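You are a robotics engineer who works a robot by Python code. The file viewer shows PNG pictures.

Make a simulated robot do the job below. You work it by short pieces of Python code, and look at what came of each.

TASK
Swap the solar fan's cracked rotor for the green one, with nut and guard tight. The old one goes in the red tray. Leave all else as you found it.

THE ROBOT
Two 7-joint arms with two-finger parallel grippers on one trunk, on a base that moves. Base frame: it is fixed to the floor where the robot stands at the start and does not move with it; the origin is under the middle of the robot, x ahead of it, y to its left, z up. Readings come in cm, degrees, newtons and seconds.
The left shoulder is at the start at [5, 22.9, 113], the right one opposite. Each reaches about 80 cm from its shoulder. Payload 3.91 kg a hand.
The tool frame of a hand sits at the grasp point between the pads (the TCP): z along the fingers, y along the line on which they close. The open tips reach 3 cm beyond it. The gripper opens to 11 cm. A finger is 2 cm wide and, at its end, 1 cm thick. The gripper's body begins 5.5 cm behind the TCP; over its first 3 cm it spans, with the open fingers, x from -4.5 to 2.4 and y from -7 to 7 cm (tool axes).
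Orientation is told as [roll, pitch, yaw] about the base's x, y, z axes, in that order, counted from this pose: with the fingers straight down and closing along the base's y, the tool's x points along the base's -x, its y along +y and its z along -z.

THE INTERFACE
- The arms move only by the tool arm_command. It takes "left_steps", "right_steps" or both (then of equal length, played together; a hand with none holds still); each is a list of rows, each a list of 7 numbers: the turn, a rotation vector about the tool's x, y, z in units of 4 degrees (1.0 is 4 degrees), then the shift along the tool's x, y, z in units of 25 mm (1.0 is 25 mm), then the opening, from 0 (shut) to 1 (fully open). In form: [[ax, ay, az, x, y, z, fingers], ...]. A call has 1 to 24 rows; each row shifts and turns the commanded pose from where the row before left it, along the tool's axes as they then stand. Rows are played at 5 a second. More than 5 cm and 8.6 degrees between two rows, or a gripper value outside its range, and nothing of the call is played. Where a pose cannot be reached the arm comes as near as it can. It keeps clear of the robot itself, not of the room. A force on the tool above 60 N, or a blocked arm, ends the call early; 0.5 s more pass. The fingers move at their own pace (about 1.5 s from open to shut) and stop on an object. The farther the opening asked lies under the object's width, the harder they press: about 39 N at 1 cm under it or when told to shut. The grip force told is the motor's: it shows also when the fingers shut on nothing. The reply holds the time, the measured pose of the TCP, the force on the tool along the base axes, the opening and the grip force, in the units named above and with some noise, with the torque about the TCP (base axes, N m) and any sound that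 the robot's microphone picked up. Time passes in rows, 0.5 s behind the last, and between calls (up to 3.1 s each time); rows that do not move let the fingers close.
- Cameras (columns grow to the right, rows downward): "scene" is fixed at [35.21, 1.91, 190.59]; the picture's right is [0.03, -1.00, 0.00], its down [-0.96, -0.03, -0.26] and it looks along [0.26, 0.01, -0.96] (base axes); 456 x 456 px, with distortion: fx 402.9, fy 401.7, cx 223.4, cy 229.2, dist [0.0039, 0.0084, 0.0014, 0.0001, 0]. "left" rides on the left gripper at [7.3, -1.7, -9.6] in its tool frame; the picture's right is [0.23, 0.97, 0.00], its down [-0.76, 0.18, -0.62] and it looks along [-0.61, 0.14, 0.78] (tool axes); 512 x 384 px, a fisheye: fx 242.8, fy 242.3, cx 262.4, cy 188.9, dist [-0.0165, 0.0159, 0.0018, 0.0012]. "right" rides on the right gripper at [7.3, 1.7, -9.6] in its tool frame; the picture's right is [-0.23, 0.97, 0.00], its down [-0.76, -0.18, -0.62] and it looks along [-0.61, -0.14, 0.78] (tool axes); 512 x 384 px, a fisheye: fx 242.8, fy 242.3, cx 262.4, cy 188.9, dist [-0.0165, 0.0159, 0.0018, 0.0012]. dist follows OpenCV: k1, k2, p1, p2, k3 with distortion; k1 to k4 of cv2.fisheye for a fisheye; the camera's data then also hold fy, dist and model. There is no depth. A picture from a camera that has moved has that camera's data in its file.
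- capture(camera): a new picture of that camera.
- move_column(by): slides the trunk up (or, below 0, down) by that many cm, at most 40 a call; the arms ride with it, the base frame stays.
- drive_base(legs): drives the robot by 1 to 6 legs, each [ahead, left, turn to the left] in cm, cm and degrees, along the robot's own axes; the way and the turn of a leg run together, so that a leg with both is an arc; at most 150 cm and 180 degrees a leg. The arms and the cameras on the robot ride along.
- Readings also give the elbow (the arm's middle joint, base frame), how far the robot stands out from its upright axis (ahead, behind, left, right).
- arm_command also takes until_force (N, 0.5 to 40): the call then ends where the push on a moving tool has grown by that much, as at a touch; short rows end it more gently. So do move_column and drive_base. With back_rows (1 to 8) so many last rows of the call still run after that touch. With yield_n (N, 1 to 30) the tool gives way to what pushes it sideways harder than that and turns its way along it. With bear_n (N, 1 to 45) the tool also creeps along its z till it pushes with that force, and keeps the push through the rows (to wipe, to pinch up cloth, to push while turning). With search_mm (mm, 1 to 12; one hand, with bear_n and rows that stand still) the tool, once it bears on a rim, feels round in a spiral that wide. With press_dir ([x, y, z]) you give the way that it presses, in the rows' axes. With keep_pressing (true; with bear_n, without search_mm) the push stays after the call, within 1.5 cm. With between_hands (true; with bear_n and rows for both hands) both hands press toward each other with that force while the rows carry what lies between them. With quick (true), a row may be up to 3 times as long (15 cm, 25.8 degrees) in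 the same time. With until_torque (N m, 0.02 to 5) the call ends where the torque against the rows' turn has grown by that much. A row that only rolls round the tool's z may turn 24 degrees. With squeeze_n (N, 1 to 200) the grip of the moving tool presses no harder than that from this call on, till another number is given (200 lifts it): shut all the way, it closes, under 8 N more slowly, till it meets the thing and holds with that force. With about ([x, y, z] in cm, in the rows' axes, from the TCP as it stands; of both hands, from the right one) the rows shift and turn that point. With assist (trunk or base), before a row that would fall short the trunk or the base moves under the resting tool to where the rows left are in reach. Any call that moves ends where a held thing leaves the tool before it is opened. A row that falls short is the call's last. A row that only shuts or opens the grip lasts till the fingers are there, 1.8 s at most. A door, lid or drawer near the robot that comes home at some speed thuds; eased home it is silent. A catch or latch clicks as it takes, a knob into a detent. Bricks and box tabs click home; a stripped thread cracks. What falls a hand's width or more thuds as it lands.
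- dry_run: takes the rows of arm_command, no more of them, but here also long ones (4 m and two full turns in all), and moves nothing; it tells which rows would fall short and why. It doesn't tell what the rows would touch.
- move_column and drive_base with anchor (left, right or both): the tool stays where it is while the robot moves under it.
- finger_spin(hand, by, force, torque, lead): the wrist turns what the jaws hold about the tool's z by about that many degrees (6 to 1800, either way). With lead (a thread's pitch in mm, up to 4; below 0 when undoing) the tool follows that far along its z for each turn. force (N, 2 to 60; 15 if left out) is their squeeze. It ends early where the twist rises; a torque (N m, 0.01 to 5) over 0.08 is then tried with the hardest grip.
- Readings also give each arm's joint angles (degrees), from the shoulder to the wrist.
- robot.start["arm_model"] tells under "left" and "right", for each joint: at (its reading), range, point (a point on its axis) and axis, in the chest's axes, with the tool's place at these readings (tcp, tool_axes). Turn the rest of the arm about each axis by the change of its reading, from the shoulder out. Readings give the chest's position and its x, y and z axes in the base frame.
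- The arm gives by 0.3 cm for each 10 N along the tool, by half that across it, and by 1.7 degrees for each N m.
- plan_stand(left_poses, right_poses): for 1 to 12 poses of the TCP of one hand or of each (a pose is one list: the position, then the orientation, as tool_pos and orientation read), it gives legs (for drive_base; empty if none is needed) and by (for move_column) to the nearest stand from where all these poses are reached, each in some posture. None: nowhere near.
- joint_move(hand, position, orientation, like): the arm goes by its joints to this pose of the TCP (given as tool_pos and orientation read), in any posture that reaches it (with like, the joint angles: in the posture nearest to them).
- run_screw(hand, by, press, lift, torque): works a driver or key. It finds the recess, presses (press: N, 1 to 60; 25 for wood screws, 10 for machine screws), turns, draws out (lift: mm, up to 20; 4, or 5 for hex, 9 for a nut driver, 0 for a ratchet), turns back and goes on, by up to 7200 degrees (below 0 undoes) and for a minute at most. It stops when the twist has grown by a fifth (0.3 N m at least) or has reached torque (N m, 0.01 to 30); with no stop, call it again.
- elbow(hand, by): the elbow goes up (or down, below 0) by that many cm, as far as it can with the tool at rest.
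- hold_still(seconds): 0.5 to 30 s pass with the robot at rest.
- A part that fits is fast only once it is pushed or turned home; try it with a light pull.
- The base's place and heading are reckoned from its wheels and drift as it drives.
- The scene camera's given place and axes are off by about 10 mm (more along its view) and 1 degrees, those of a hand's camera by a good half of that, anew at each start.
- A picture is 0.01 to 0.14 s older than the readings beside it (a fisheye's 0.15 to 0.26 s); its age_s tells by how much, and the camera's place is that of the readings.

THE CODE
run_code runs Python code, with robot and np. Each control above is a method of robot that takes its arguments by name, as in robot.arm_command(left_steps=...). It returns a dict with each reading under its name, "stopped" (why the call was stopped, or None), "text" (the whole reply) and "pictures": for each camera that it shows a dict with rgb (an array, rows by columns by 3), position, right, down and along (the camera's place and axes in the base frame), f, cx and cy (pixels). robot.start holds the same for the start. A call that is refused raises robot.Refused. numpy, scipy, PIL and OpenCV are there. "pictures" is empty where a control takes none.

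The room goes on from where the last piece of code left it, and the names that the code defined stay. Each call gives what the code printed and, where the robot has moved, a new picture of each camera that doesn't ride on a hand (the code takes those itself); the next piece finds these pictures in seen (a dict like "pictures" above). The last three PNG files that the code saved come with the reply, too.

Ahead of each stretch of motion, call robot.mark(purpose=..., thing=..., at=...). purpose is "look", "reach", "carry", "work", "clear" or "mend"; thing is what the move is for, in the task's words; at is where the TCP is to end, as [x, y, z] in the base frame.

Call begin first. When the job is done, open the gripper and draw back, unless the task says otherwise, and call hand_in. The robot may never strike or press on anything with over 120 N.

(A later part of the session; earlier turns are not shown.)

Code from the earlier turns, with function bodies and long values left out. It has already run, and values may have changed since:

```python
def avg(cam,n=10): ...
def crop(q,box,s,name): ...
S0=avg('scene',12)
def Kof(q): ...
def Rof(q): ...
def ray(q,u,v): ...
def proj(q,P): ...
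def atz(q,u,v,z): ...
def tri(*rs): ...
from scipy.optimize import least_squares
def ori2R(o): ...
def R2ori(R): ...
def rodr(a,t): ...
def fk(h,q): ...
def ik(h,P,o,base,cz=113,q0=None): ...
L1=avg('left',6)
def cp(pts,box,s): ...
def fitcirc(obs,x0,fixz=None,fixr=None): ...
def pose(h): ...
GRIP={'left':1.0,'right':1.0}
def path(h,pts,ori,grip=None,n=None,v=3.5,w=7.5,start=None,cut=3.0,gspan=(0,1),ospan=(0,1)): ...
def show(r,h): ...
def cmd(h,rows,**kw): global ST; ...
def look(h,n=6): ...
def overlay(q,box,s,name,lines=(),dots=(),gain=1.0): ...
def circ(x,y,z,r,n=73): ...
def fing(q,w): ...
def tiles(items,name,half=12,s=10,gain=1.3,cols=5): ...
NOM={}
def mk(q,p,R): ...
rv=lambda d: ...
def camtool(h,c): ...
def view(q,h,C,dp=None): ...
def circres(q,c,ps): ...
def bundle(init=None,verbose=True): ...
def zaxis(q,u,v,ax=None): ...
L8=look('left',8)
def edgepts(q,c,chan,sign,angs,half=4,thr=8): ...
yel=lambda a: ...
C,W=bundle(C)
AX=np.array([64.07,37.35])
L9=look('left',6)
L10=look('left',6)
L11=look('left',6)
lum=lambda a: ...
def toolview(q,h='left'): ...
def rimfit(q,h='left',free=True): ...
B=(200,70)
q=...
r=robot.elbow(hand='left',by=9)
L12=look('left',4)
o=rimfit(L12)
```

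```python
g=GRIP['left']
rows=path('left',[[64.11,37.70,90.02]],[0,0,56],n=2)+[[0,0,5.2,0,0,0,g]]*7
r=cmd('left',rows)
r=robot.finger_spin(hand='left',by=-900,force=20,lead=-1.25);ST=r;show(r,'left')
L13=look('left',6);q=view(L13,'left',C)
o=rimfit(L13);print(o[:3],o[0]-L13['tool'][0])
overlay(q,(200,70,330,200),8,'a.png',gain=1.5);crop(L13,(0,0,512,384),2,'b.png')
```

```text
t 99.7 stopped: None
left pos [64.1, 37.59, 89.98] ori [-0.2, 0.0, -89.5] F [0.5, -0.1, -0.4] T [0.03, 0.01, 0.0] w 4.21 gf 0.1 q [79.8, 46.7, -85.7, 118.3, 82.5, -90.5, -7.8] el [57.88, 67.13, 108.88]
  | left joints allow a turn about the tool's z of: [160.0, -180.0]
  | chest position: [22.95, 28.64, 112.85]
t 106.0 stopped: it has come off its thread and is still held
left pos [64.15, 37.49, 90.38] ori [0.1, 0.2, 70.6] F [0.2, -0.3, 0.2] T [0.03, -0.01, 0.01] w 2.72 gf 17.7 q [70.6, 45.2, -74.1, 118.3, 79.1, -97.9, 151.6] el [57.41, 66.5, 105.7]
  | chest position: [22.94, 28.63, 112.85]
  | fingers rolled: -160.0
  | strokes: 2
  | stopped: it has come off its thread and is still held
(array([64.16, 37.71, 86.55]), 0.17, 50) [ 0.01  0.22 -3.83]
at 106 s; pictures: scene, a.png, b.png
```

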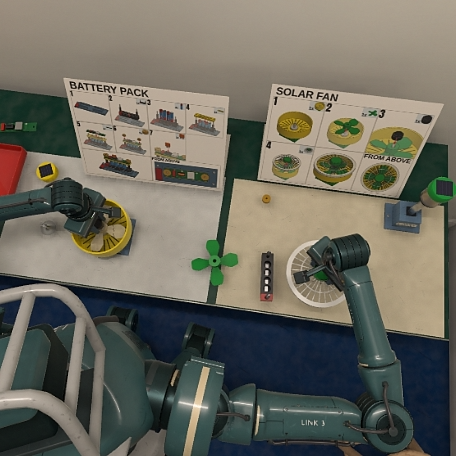

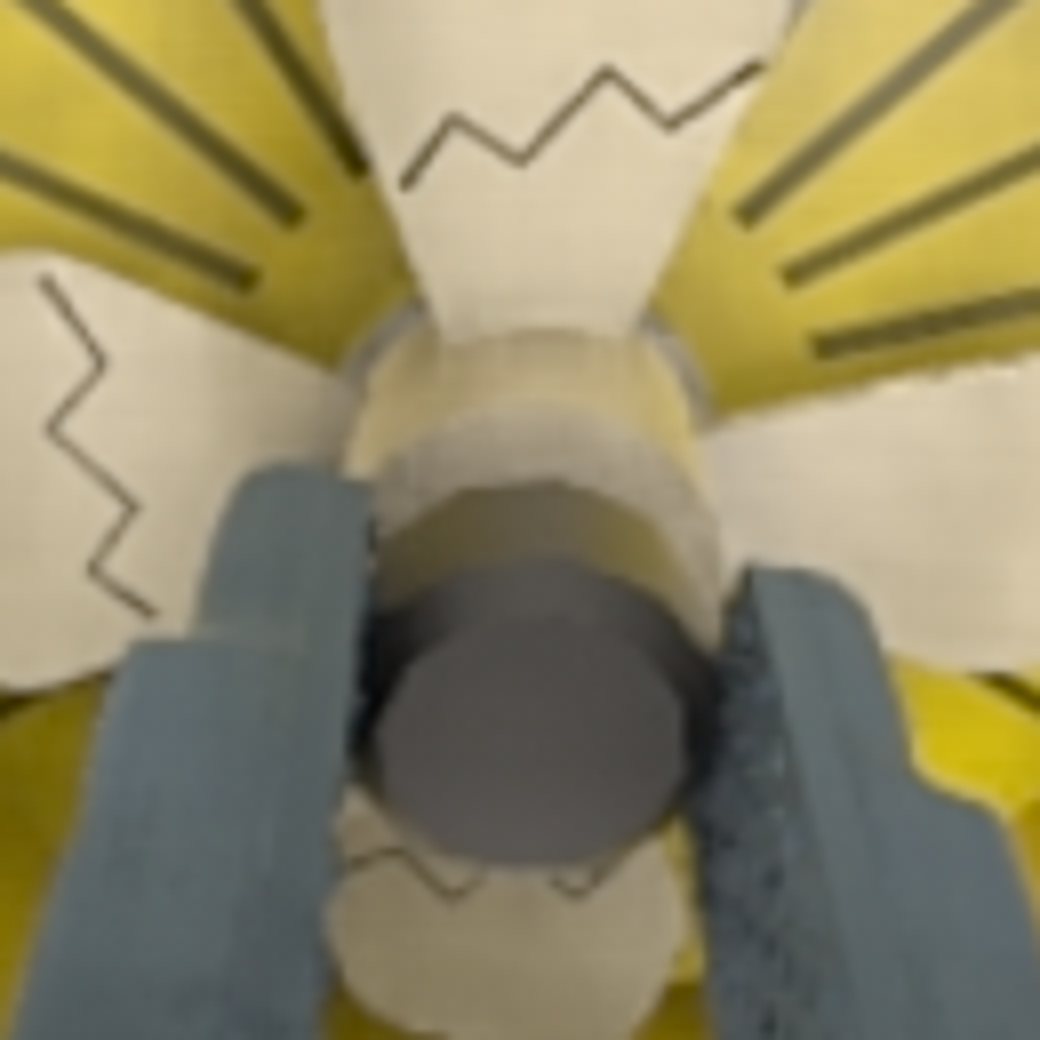

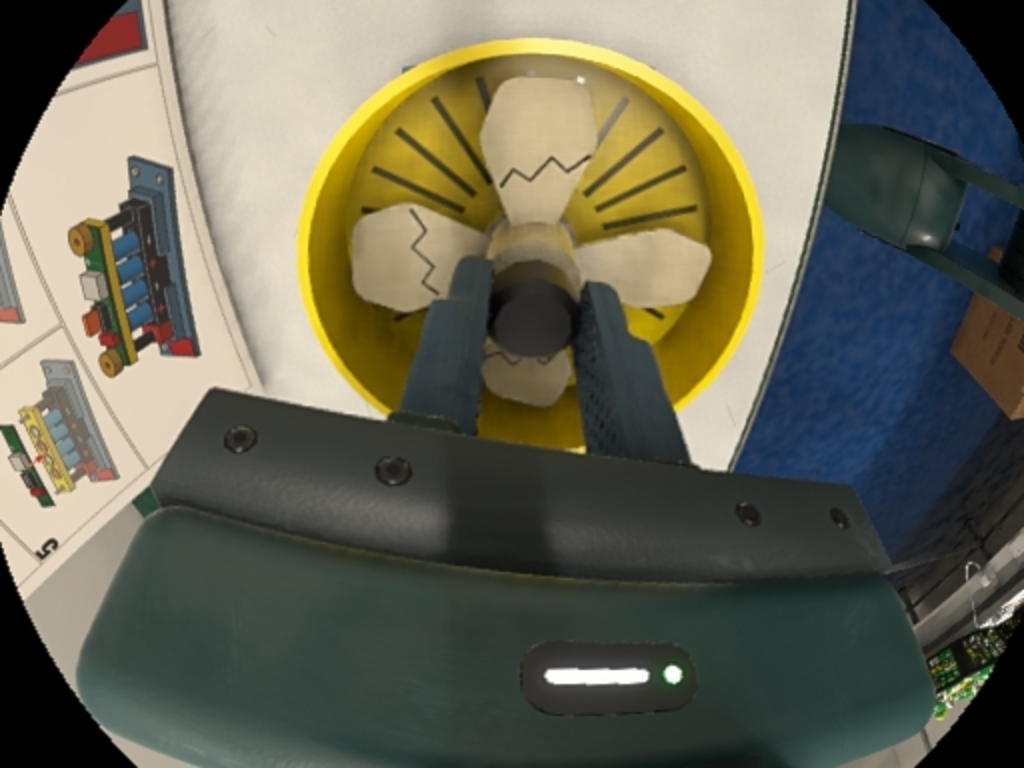

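```python
GRIP['left']=0.0
NP=np.array([73.5,52.0])
robot.mark(purpose='carry',thing='nut',at=[NP[0],NP[1],80.8])
rows=path('left',[[64.15,37.5,94],[NP[0],NP[1],93],[NP[0],NP[1],81.9]],[0,0,57],n=13,cut=4,ospan=(0.1,0.8))
r=cmd('left',rows,squeeze_n=20)
L14=look('left',4);S3=avg('scene',8)
if not r['stopped']:
    r=cmd('left',[[0,0,0,0,0,0.06,0.0]]*12,until_force=2.5)
L15=look('left',6)
crop(L15,(0,0,512,384),2.5,'a.png');crop(S3,(50,180,150,280),10,'b.png');overlay(L15,(200,70,330,200),8,'c.png',gain=1.5)
```

```text
t 109.1 stopped: None
left pos [73.44, 51.96, 81.96] ori [0.1, -0.2, 57.1] F [0.0, -0.1, -0.2] T [0.0, -0.03, 0.0] w 2.72 gf 17.8 q [61.7, 59.4, -74.3, 97.9, 74.8, -83.3, 104.9] el [52.01, 72.75, 104.9]
  | left joints allow a turn about the tool's z of: [270.0, -70.0]
  | chest position: [22.92, 28.65, 112.94]
t 111.4 stopped: stopped in row 9 (left hand): the force on the tool changed by as much as was asked; the commanded pose now lies on the row's line, as far along as the tool got
left pos [73.44, 52.01, 80.87] ori [0.1, -0.2, 57.1] F [0.7, 0.0, 0.0] T [0.01, -0.01, 0.0] w 2.72 gf 17.9 q [60.7, 58.9, -74.6, 97.0, 74.0, -82.1, 104.7] el [51.89, 72.63, 104.54]
  | left joints allow a turn about the tool's z of: [270.0, -70.0]
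  | chest position: [22.92, 28.65, 112.93]
  | stopped in row 9 (left hand): the force on the tool changed by as much as was asked; the commanded pose now lies on the row's line, as far along as the tool got
at 111 s; pictures: scene, a.png, b.png, c.png
```

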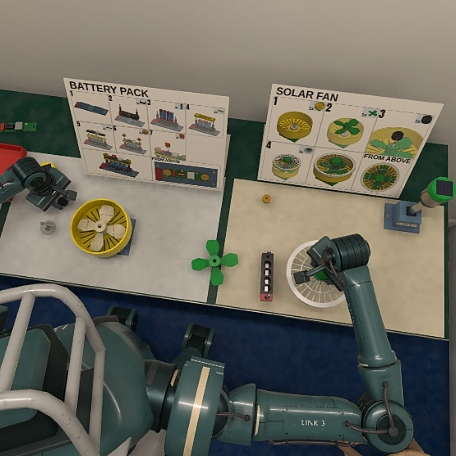

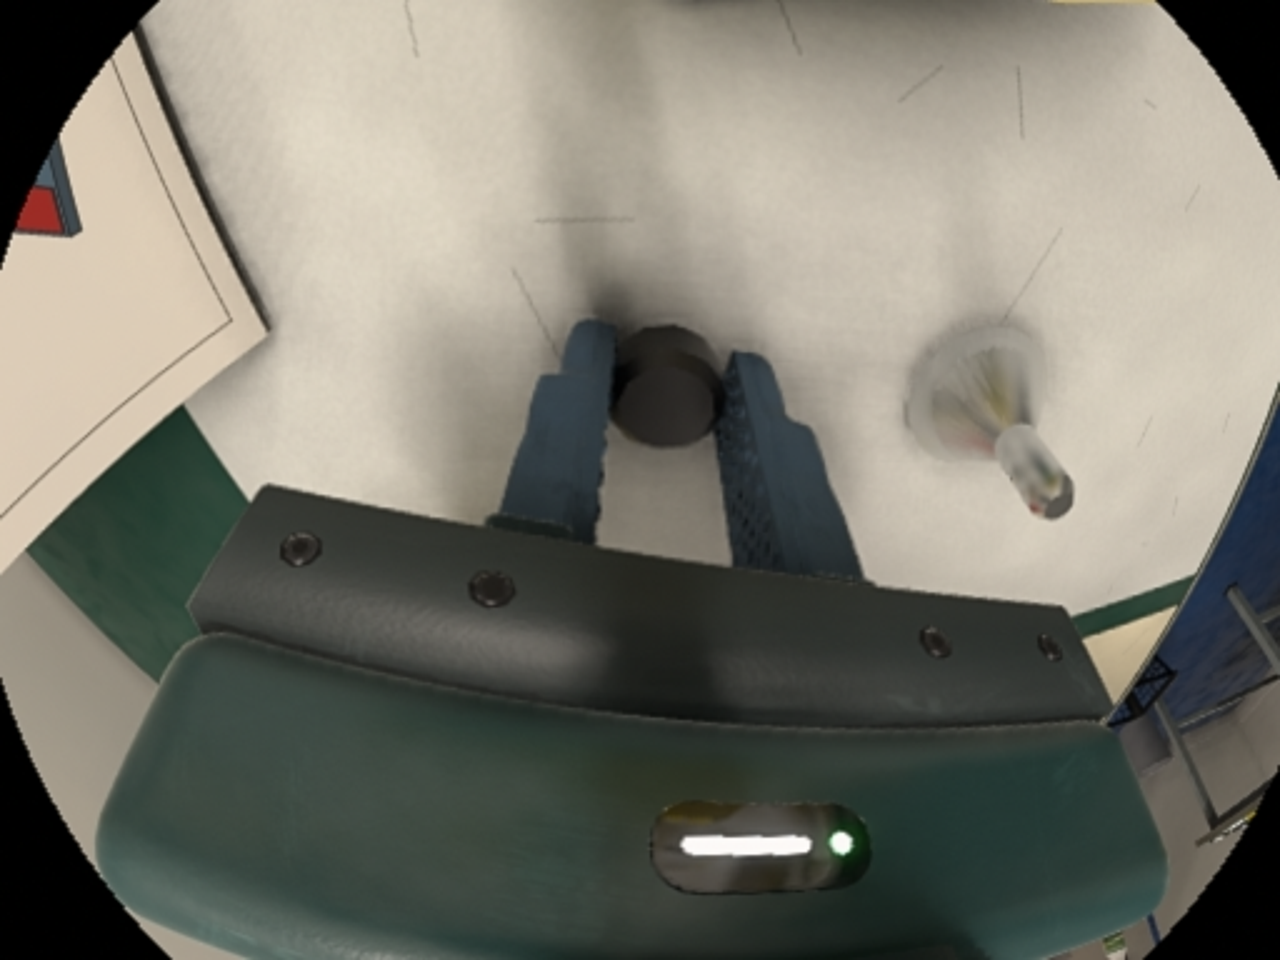

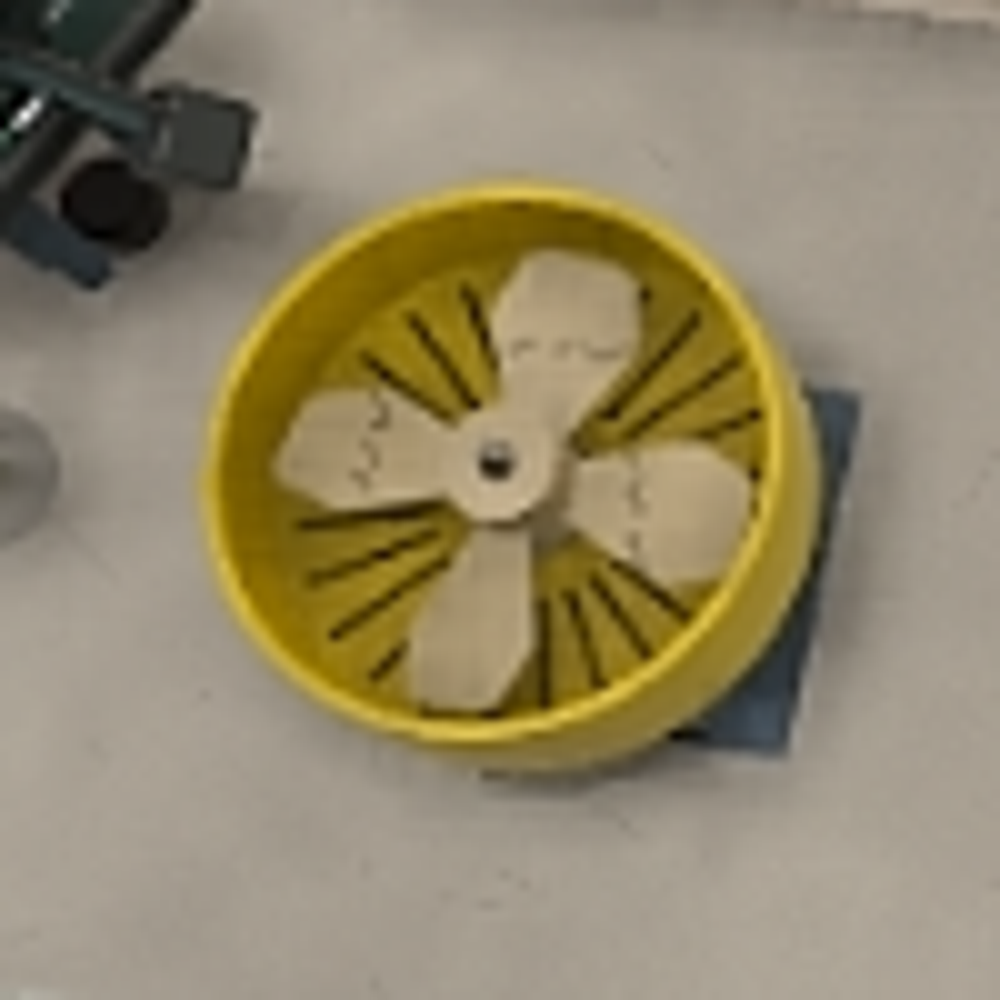

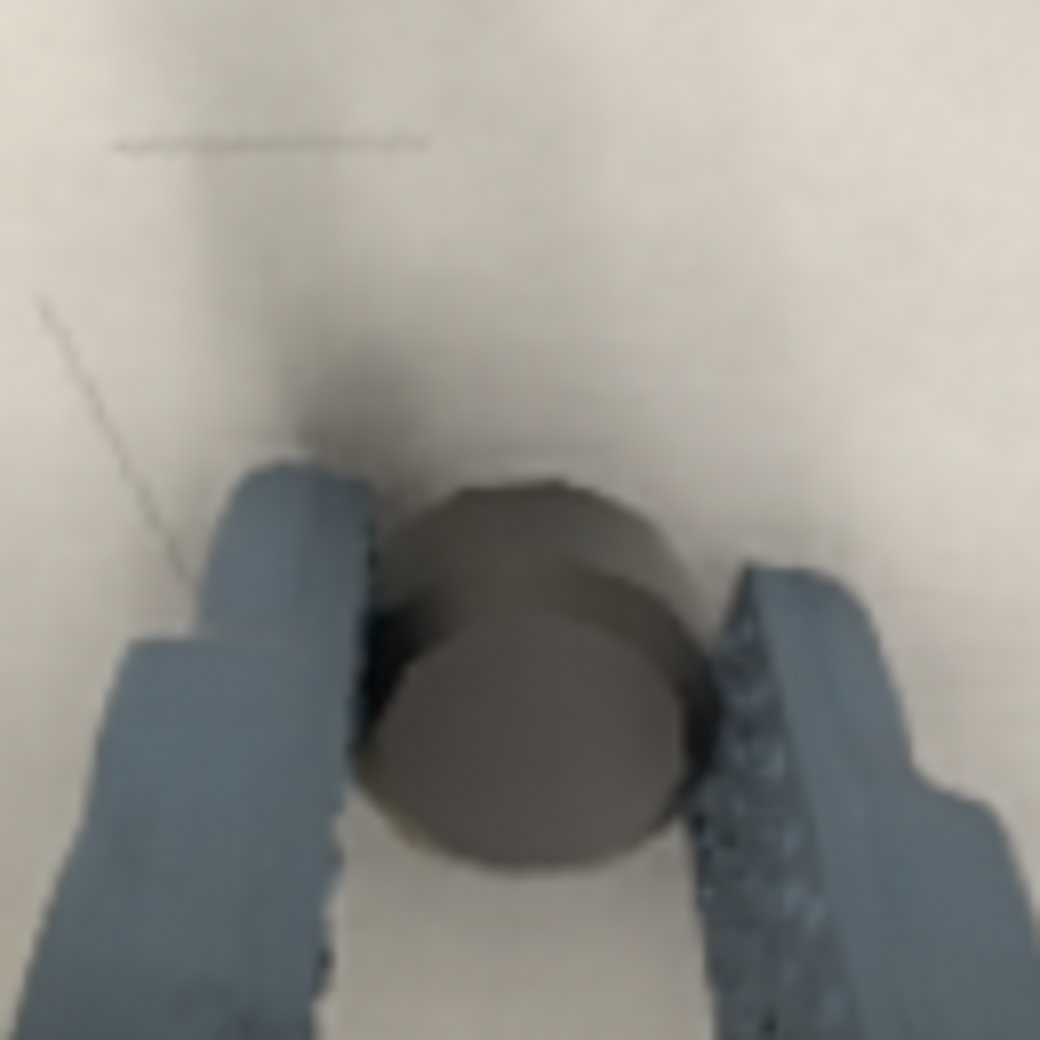

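```python
NUT_SET=(np.array(ST['left_tool_pos']),list(ST['left_orientation']))
robot.mark(purpose='clear',thing='nut',at=[73.44,52.0,86])
r=cmd('left',[[0,0,0,0,0,0,0.42]])
L16=look('left',4)
AX=np.array([64.15,37.6])
robot.mark(purpose='reach',thing='cracked rotor',at=[AX[0],AX[1],87.9])
rows=path('left',[[73.44,52,93.5],[AX[0],AX[1],93.5],[AX[0],AX[1],91]],[0,0,30],grip=0.45,n=12,cut=4,ospan=(0.3,0.95))
r=cmd('left',rows)
L17=look('left',8);o=rimfit(L17);L17['rim']=o[0];print(o[:3],o[0]-L17['tool'][0])
crop(L17,(0,0,512,384),2.5,'a.png');overlay(L17,(220,80,310,170),11,'b.png',gain=1.0);overlay(L16,(200,70,330,200),8,'c.png',gain=1.5)
```

```text
t 111.9 stopped: None
left pos [73.44, 52.0, 80.87] ori [0.1, -0.2, 57.1] F [0.7, -0.1, -0.5] T [-0.01, 0.01, -0.04] w 4.63 gf 0.0 q [60.7, 59.0, -74.6, 97.1, 74.0, -82.1, 104.7] el [51.89, 72.63, 104.54]
  | left joints allow a turn about the tool's z of: [270.0, -70.0]
  | chest position: [22.92, 28.65, 112.94]
t 114.7 stopped: None
left pos [64.01, 37.63, 91.23] ori [-0.2, 0.3, 29.9] F [0.5, -0.4, 0.0] T [-0.01, -0.03, 0.02] w 4.91 gf 0.0 q [69.9, 45.3, -72.1, 118.8, 79.3, -99.3, 110.7] el [57.4, 66.47, 105.58]
  | left joints allow a turn about the tool's z of: [280.0, -60.0]
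  | chest position: [22.97, 28.61, 113.01]
(array([64.13, 37.66, 85.92]), 0.2, 47) [ 0.12  0.03 -5.31]
at 115 s; pictures: scene, a.png, b.png, c.png
```

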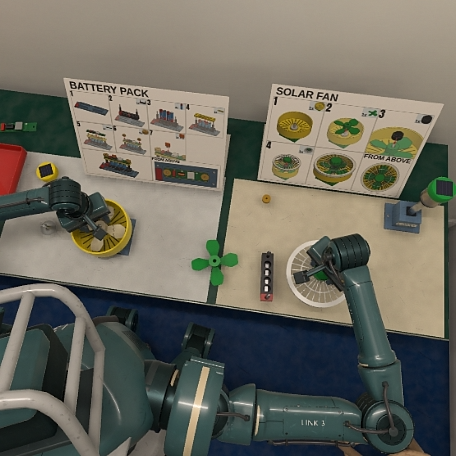

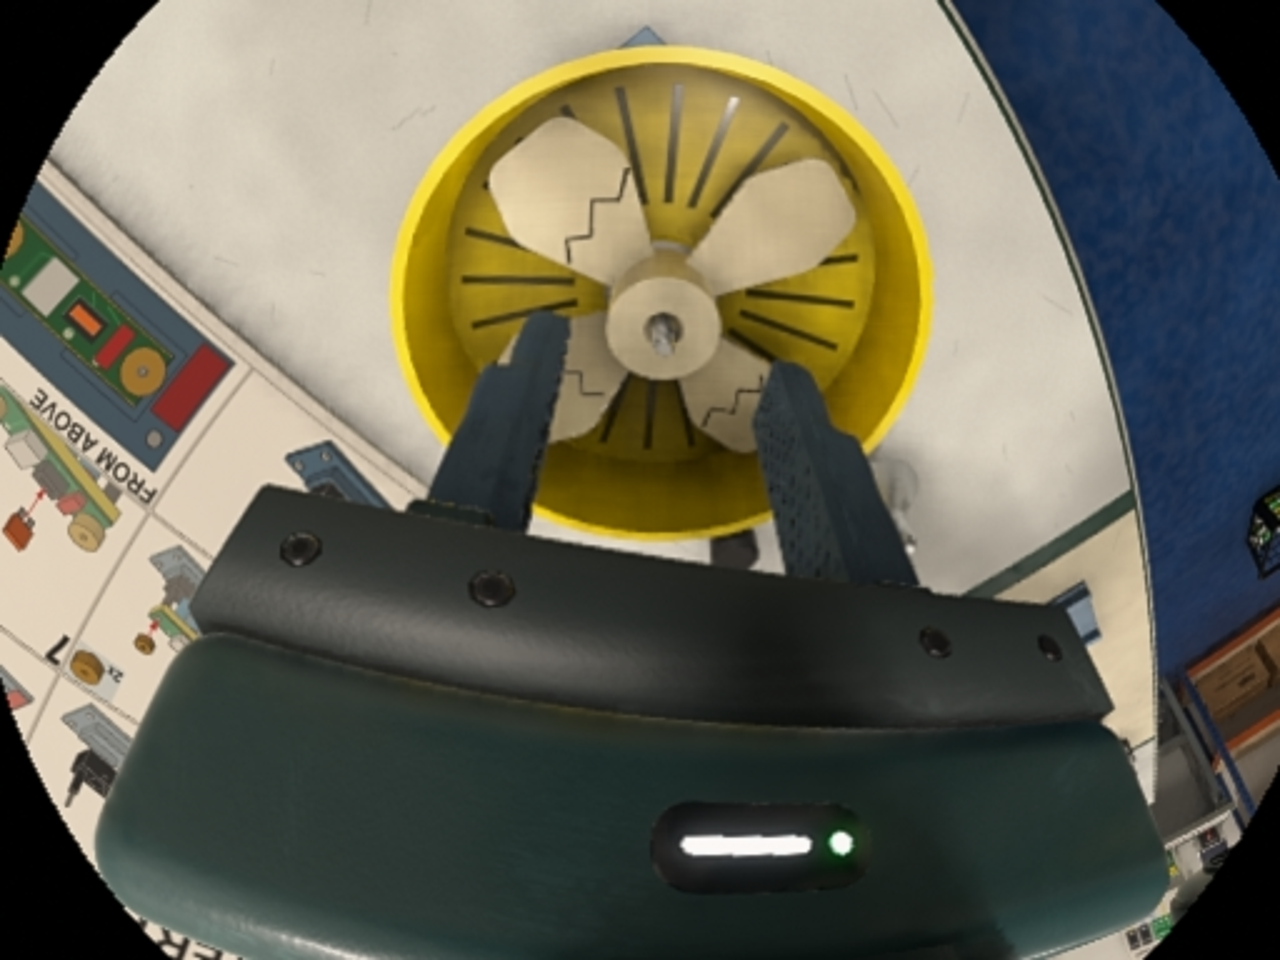

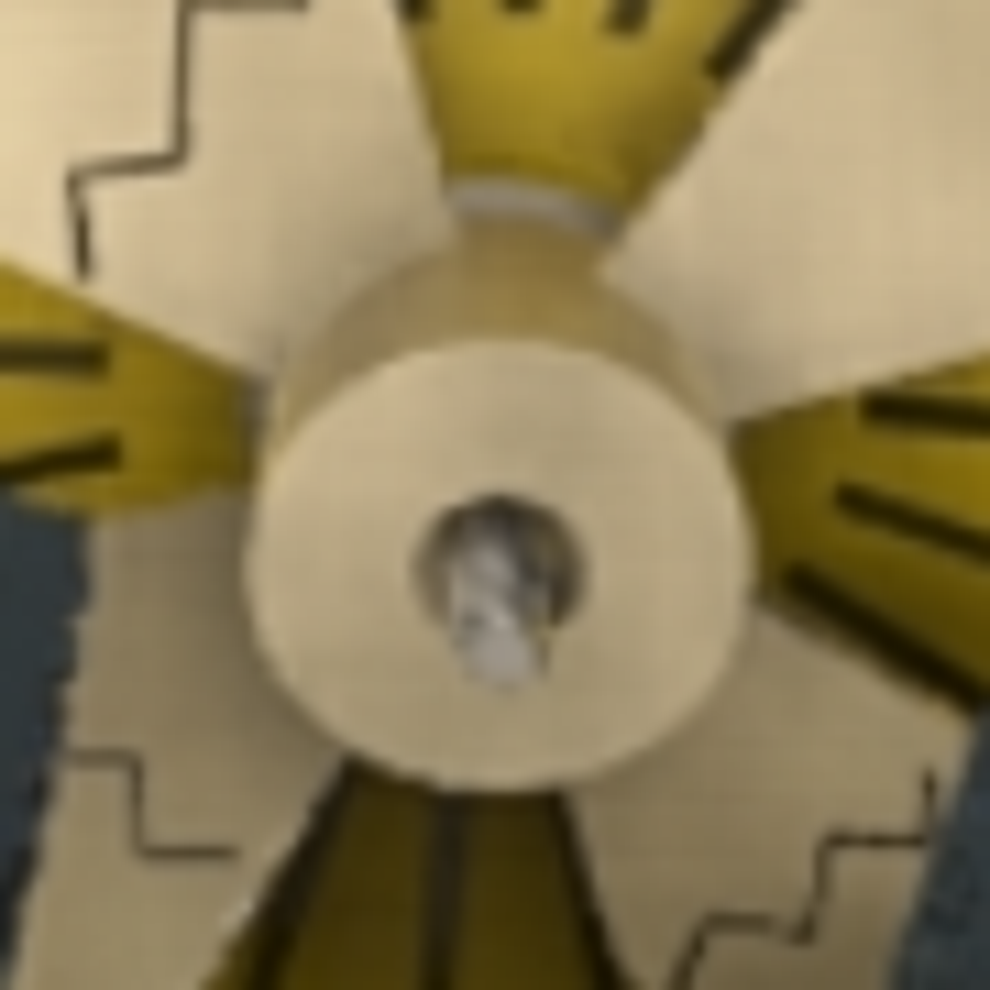

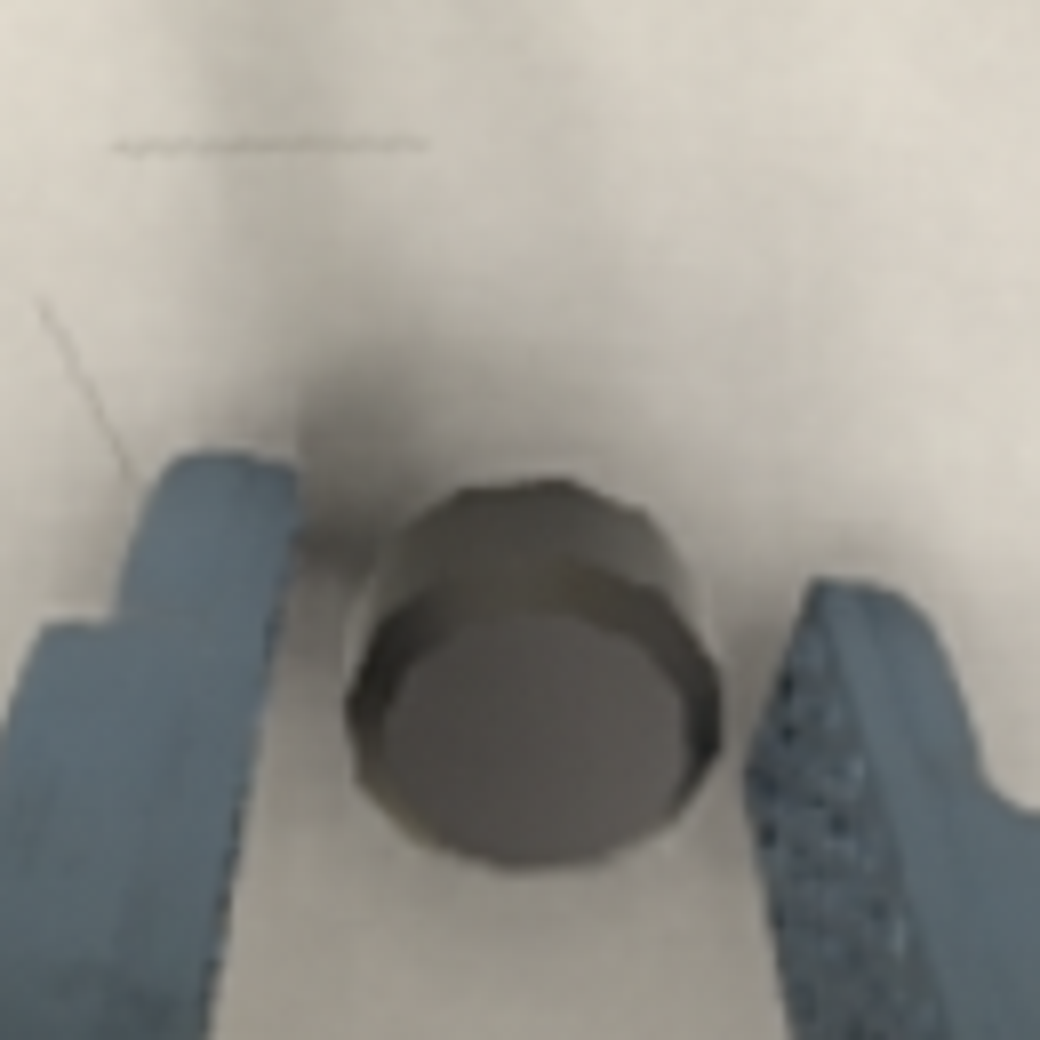

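```python
q=view(L17,'left',C)
overlay(q,(130,0,400,230),4.5,'a.png',[circ(*AX,*C['crim']),circ(*o[0],C['crim'][1])],gain=1.0)
print(L17['position'],L17['tool'][0]+L17['tool'][1]@NOM['left'][0])
L18=look('left',4);print(rimfit(L18)[:3],L18['position'])
```

```text
[ 58.43  32.41 100.78] [ 58.54  32.54 100.82]
(array([64.13, 37.66, 85.92]), 0.19, 47) [ 58.43  32.41 100.78]
at 115 s; pictures: a.png
```

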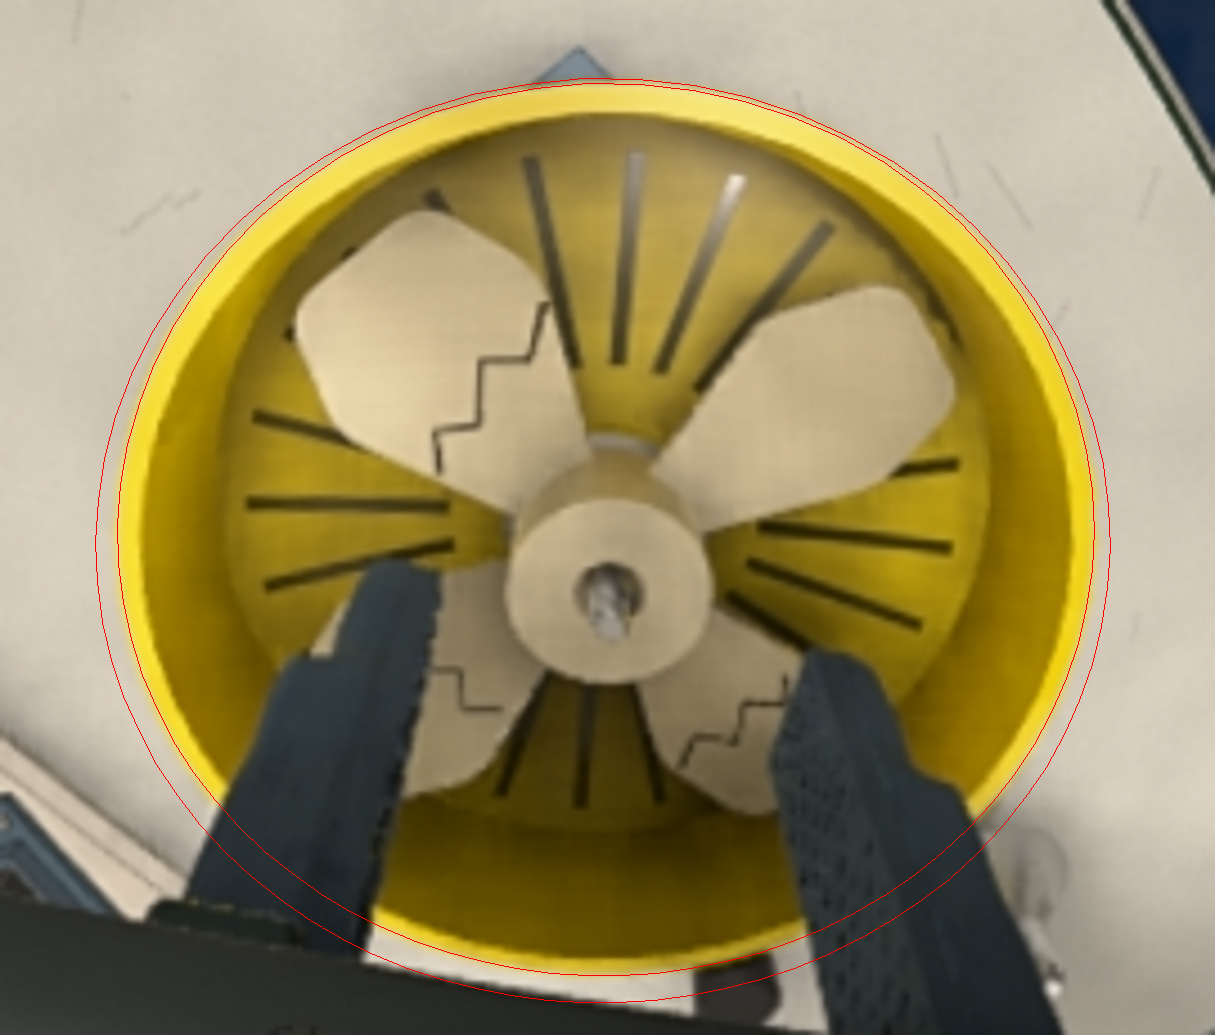

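```python
def still(h,n=2,g=None): return [[0,0,0,0,0,0,GRIP[h] if g is None else g]]*n
def P(p,o): return (np.array(p,float),ori2R(o))
rows=path('left',[[64.15,37.62,87.8]],[0,0,30],n=5,start=P([64.12,37.6,91.05],[0,0,30]))+still('left',3,0.0)
r=cmd('left',rows,squeeze_n=25)
L19=look('left',6);o=rimfit(L19);L19['rim']=o[0];print(o[:3],o[0]-L19['tool'][0])
crop(L19,(0,0,512,384),2.5,'a.png')
# tray
q=view(S0,'scene',C);w=view(L10,'left',C);w1=view(L1,'left',C)
crop(L10,(440,100,512,250),7,'b.png');crop(L1,(280,180,450,290),7,'c.png')
print(tri(ray(q,26.3,152.5),ray(w,471.5,208)),tri(ray(q,21,146),ray(w,480.5,220.5)),tri(ray(q,12,200),ray(w1,307,201)),tri(ray(q,7,197),ray(w1,309,213.5)))
```

```text
t 117.4 stopped: None
left pos [64.23, 37.59, 88.02] ori [-0.1, -0.2, 30.3] F [1.1, -0.9, 5.1] T [0.04, 0.04, 0.02] w 3.04 gf 22.2 q [67.9, 45.4, -75.6, 117.7, 75.4, -95.6, 110.2] el [57.2, 66.39, 104.69]
  | left joints allow a turn about the tool's z of: [280.0, -60.0]
  | chest position: [22.96, 28.58, 112.97]
(array([64.27, 37.63, 86.54]), 0.14, 49) [ 0.04  0.04 -1.48]
(array([88.2 , 66.11, 78.24]), [0.9265171834856627, 0.9265171834856306]) (array([89.07, 66.72, 80.74]), [0.9905646181548635, 0.9905646181548826]) (array([73.25, 67.1 , 77.92]), [0.018266829771607217, 0.018266829771621643]) (array([73.11, 66.97, 80.9 ]), [0.057806879053713865, 0.05780687905367039])
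at 117 s; pictures: scene, a.png, b.png, c.png
```

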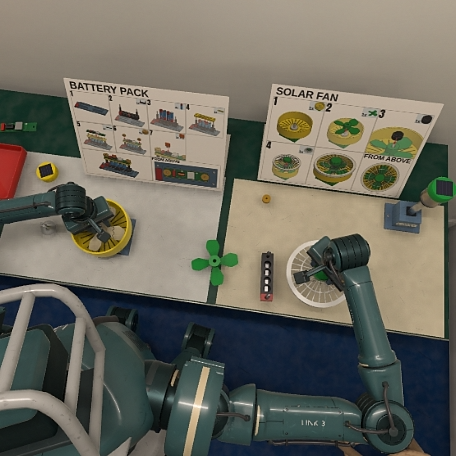

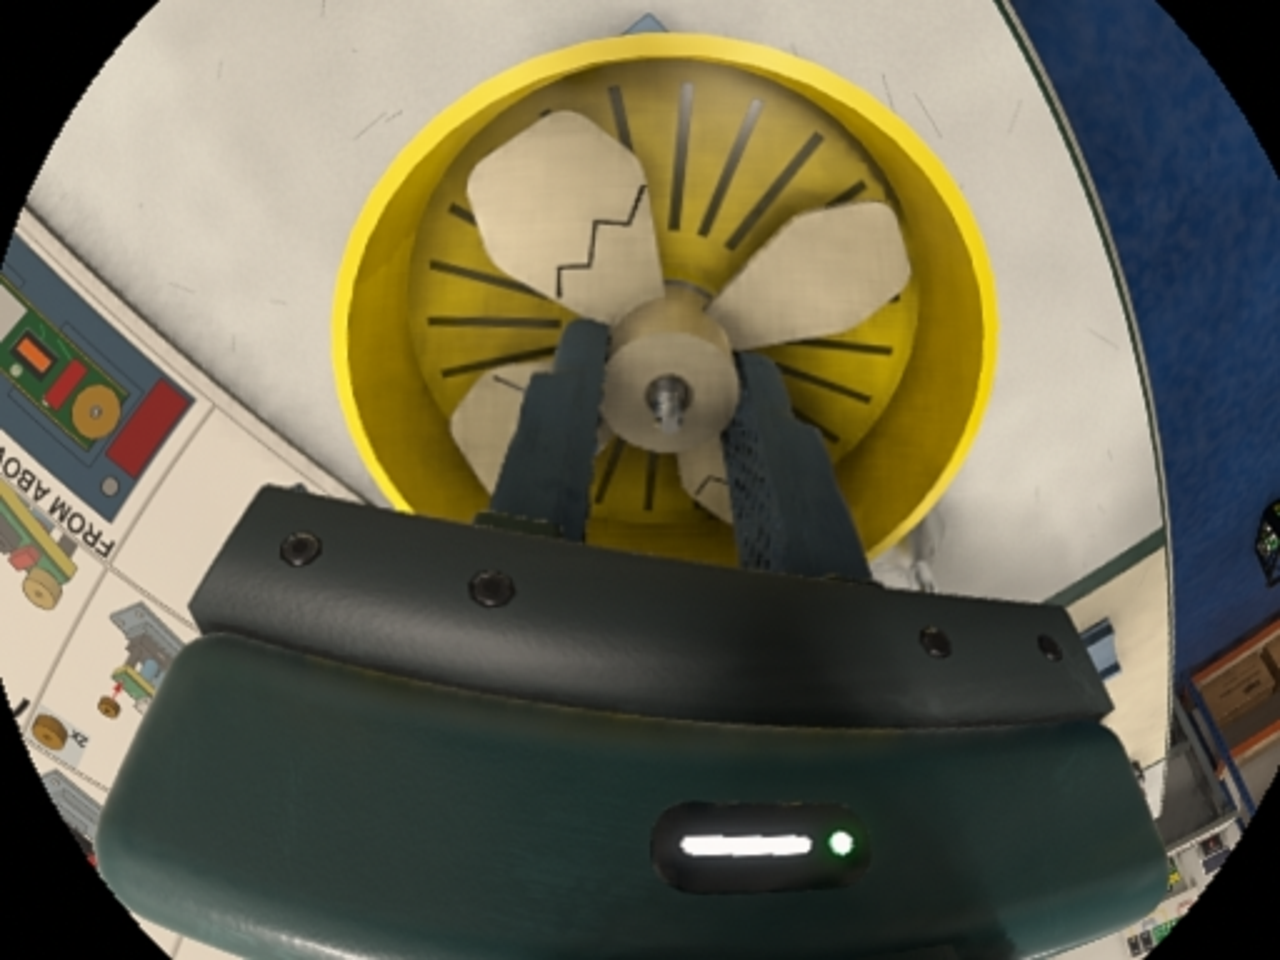

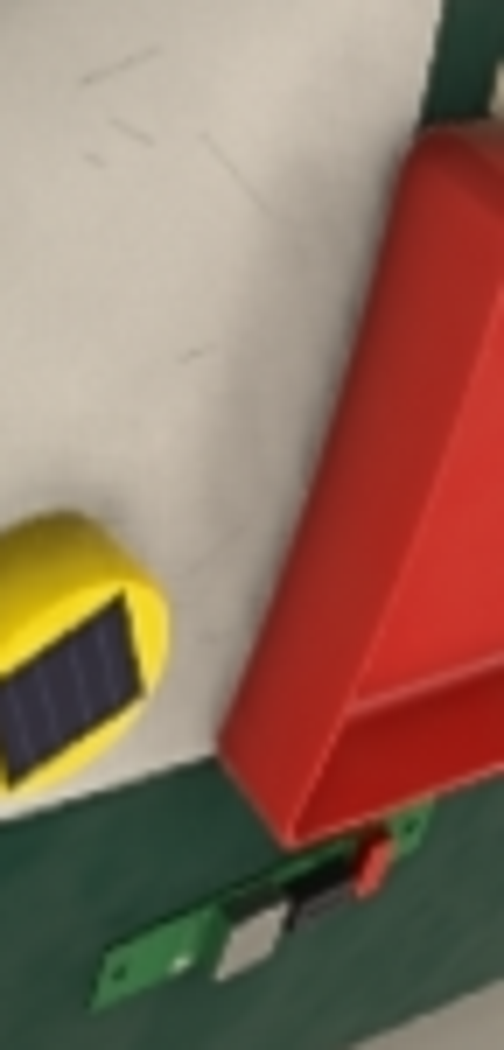

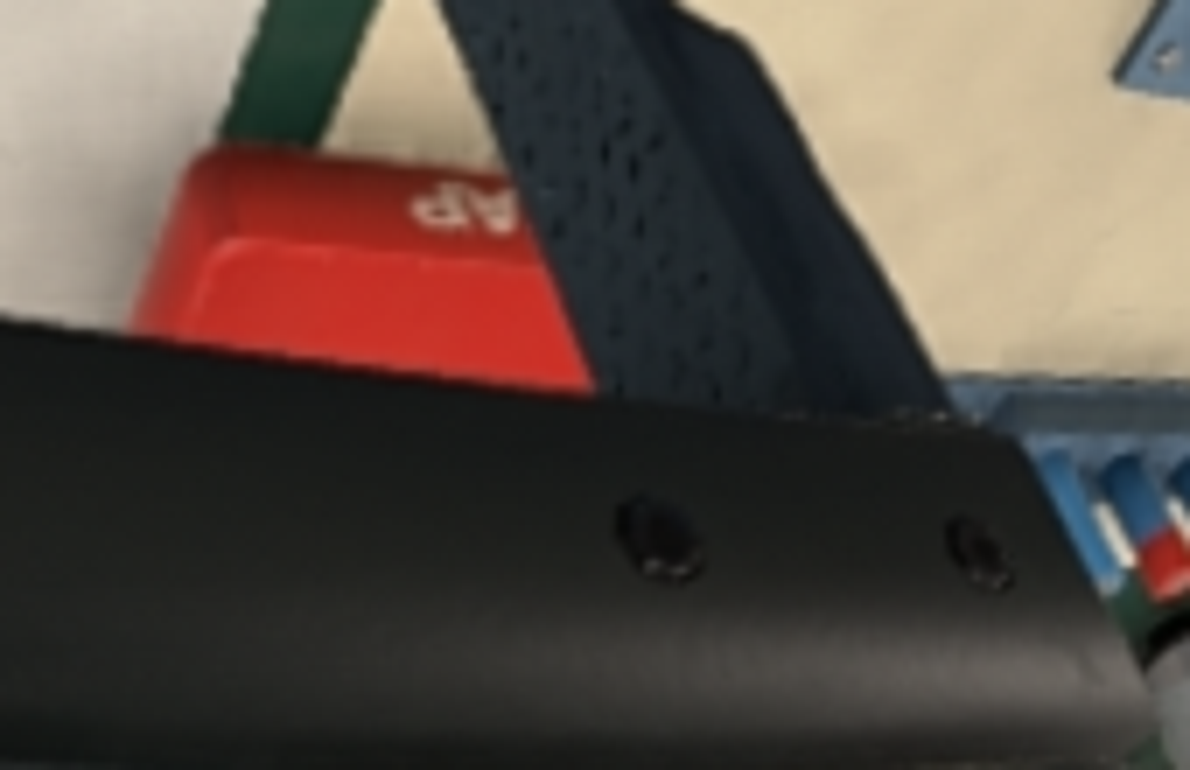

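```python
OLD_GRIP=(np.array(ST['left_tool_pos']),list(ST['left_orientation']))
robot.mark(purpose='work',thing='cracked rotor',at=[64.23,37.59,92.8])
r=cmd('left',[[0,0,0,0,0,-0.2,0.0]]*10,until_force=9)
L20=look('left',4)
crop(L20,(0,0,512,384),2,'a.png')
if not r['stopped'] and r['left_wrist_force'][2]>-1.5:
    robot.mark(purpose='carry',thing='cracked rotor',at=[81.6,74.8,82.6])
    rows=path('left',[[64.23,37.59,96],[81.6,74.8,94],[81.6,74.8,88.5]],[0,0,-5],n=16,cut=3,ospan=(0.1,0.9))+still('left',2)
    d=robot.dry_run(left_steps=rows);print(d['text'])
    if 'every row' in d['text']:
        r=cmd('left',rows);L21=look('left',4);crop(L21,(0,0,512,384),2.5,'b.png')
        S4=avg('scene',8);crop(S4,(50,180,150,280),10,'c.png')
```

```text
t 119.8 stopped: None
left pos [64.01, 37.62, 92.97] ori [0.0, -0.1, 30.2] F [0.2, -0.1, -0.2] T [-0.01, -0.01, 0.0] w 3.06 gf 22.4 q [72.5, 45.1, -71.6, 119.0, 81.8, -101.0, 111.6] el [57.88, 66.73, 106.68]
  | left joints allow a turn about the tool's z of: [280.0, -60.0]
  | chest position: [22.97, 28.59, 112.97]
every row is in reach
t 123.5 stopped: None
left pos [81.88, 74.65, 88.19] ori [-0.3, 0.3, -5.1] F [0.3, 0.1, 0.5] T [0.01, 0.01, 0.02] w 3.06 gf 22.7 q [70.7, 62.5, -68.5, 55.2, 80.5, -88.7, -3.4] el [51.89, 73.49, 108.43]
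  | left joints allow a turn about the tool's z of: [160.0, -170.0]
  | chest position: [22.97, 28.58, 113.01]
at 124 s; pictures: scene, a.png, b.png, c.png
```

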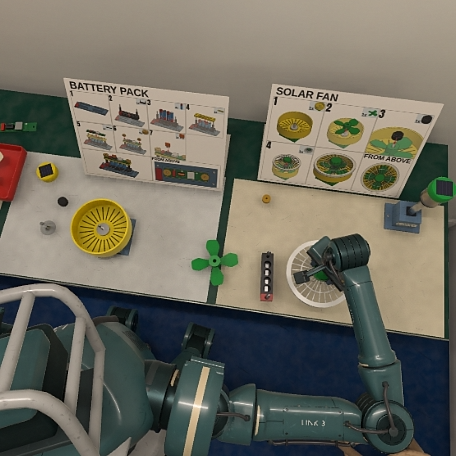

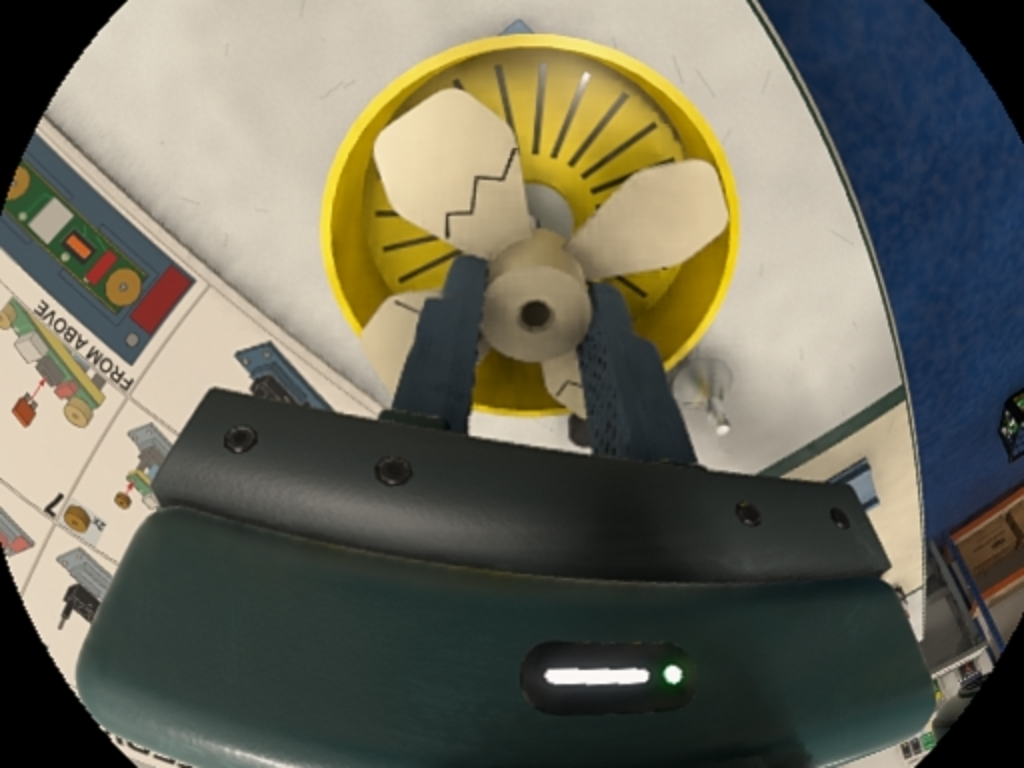

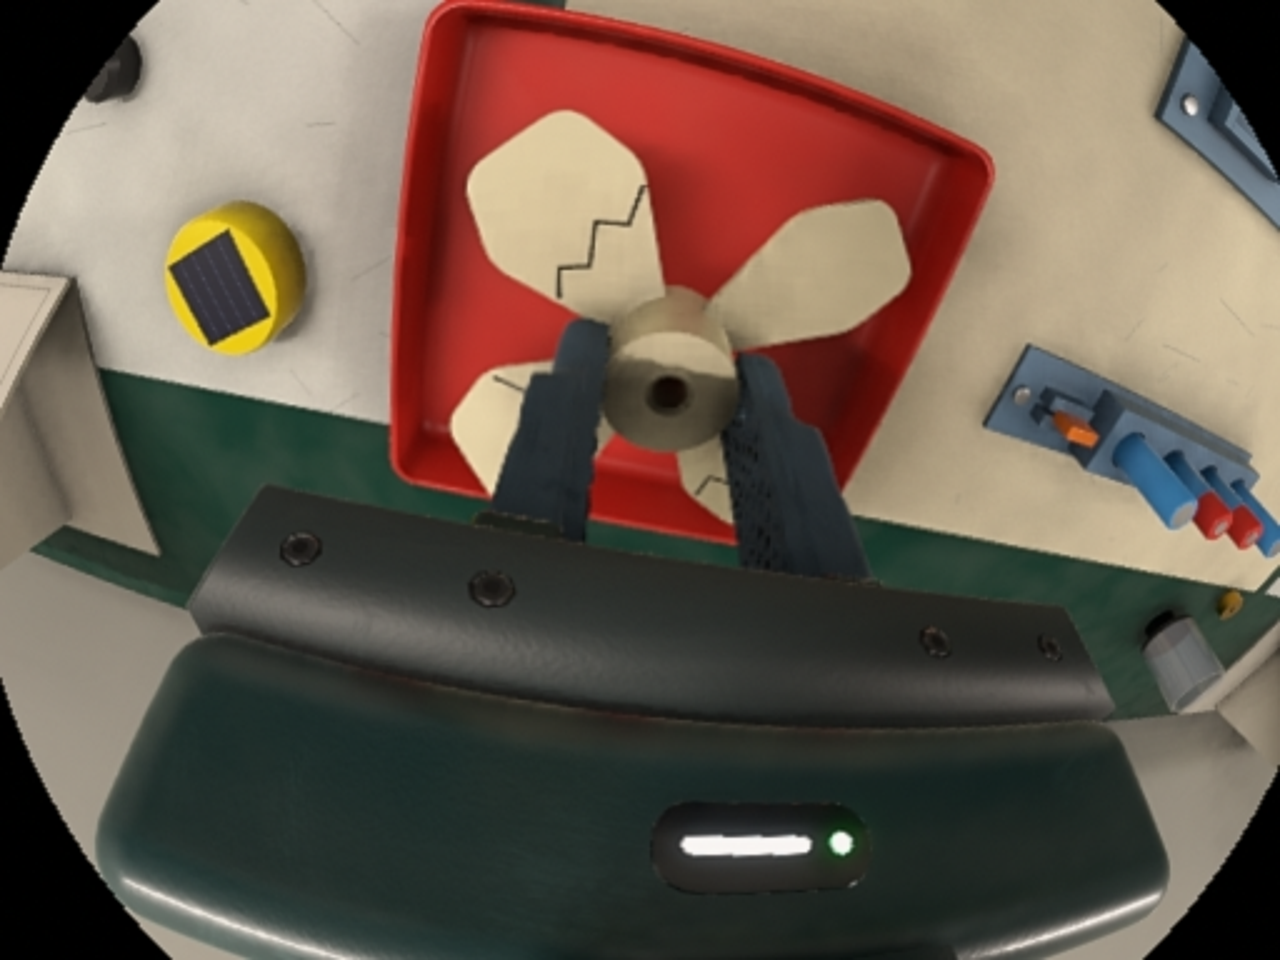

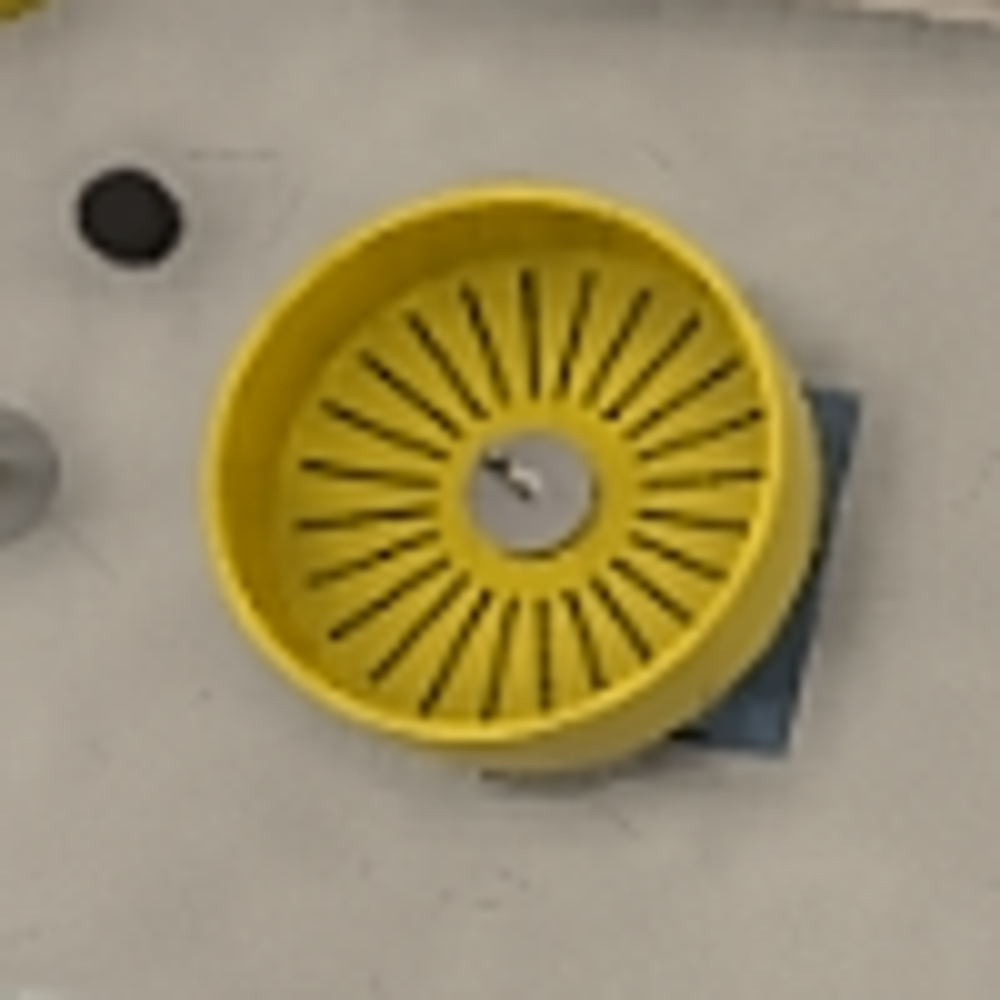

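```python
w=view(L21,'left',C)
cs=[atz(w,*p,80.9) for p in cp([(432,0),(1000,158),(390,480)],(0,0),2.5)];print(cs)
tc=(cs[1]+cs[2])/2;print(tc)
assert np.linalg.norm(tc[:2]-[81.8,74.7])<1.5
robot.mark(purpose='carry',thing='cracked rotor',at=[tc[0],tc[1],82.5])
rows=path('left',[[tc[0],tc[1],83.6]],[0,0,-5],n=4)+[[0,0,0,0,0,0.08,0.0]]*10
r=cmd('left',rows,until_force=3)
L22=look('left',4);crop(L22,(0,0,512,384),2,'a.png')
```

```text
[array([73.15, 67.15, 80.9 ]), array([74.93, 83.87, 80.9 ]), array([89.96, 65.08, 80.9 ])]
[82.44 74.47 80.9 ]
t 127.4 stopped: stopped in row 11 (left hand): the force on the tool changed by as much as was asked; the commanded pose now lies on the row's line, as far along as the tool got
left pos [82.43, 74.72, 82.78] ori [0.0, -0.2, -5.0] F [0.6, -0.3, 0.3] T [0.02, -0.01, -0.02] w 3.06 gf 22.5 q [65.1, 58.9, -68.2, 49.7, 80.4, -81.8, -5.4] el [52.75, 72.53, 106.49]
  | left joints allow a turn about the tool's z of: [160.0, -180.0]
  | chest position: [22.97, 28.58, 113.0]
  | stopped in row 11 (left hand): the force on the tool changed by as much as was asked; the commanded pose now lies on the row's line, as far along as the tool got
at 127 s; pictures: scene, a.png
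```

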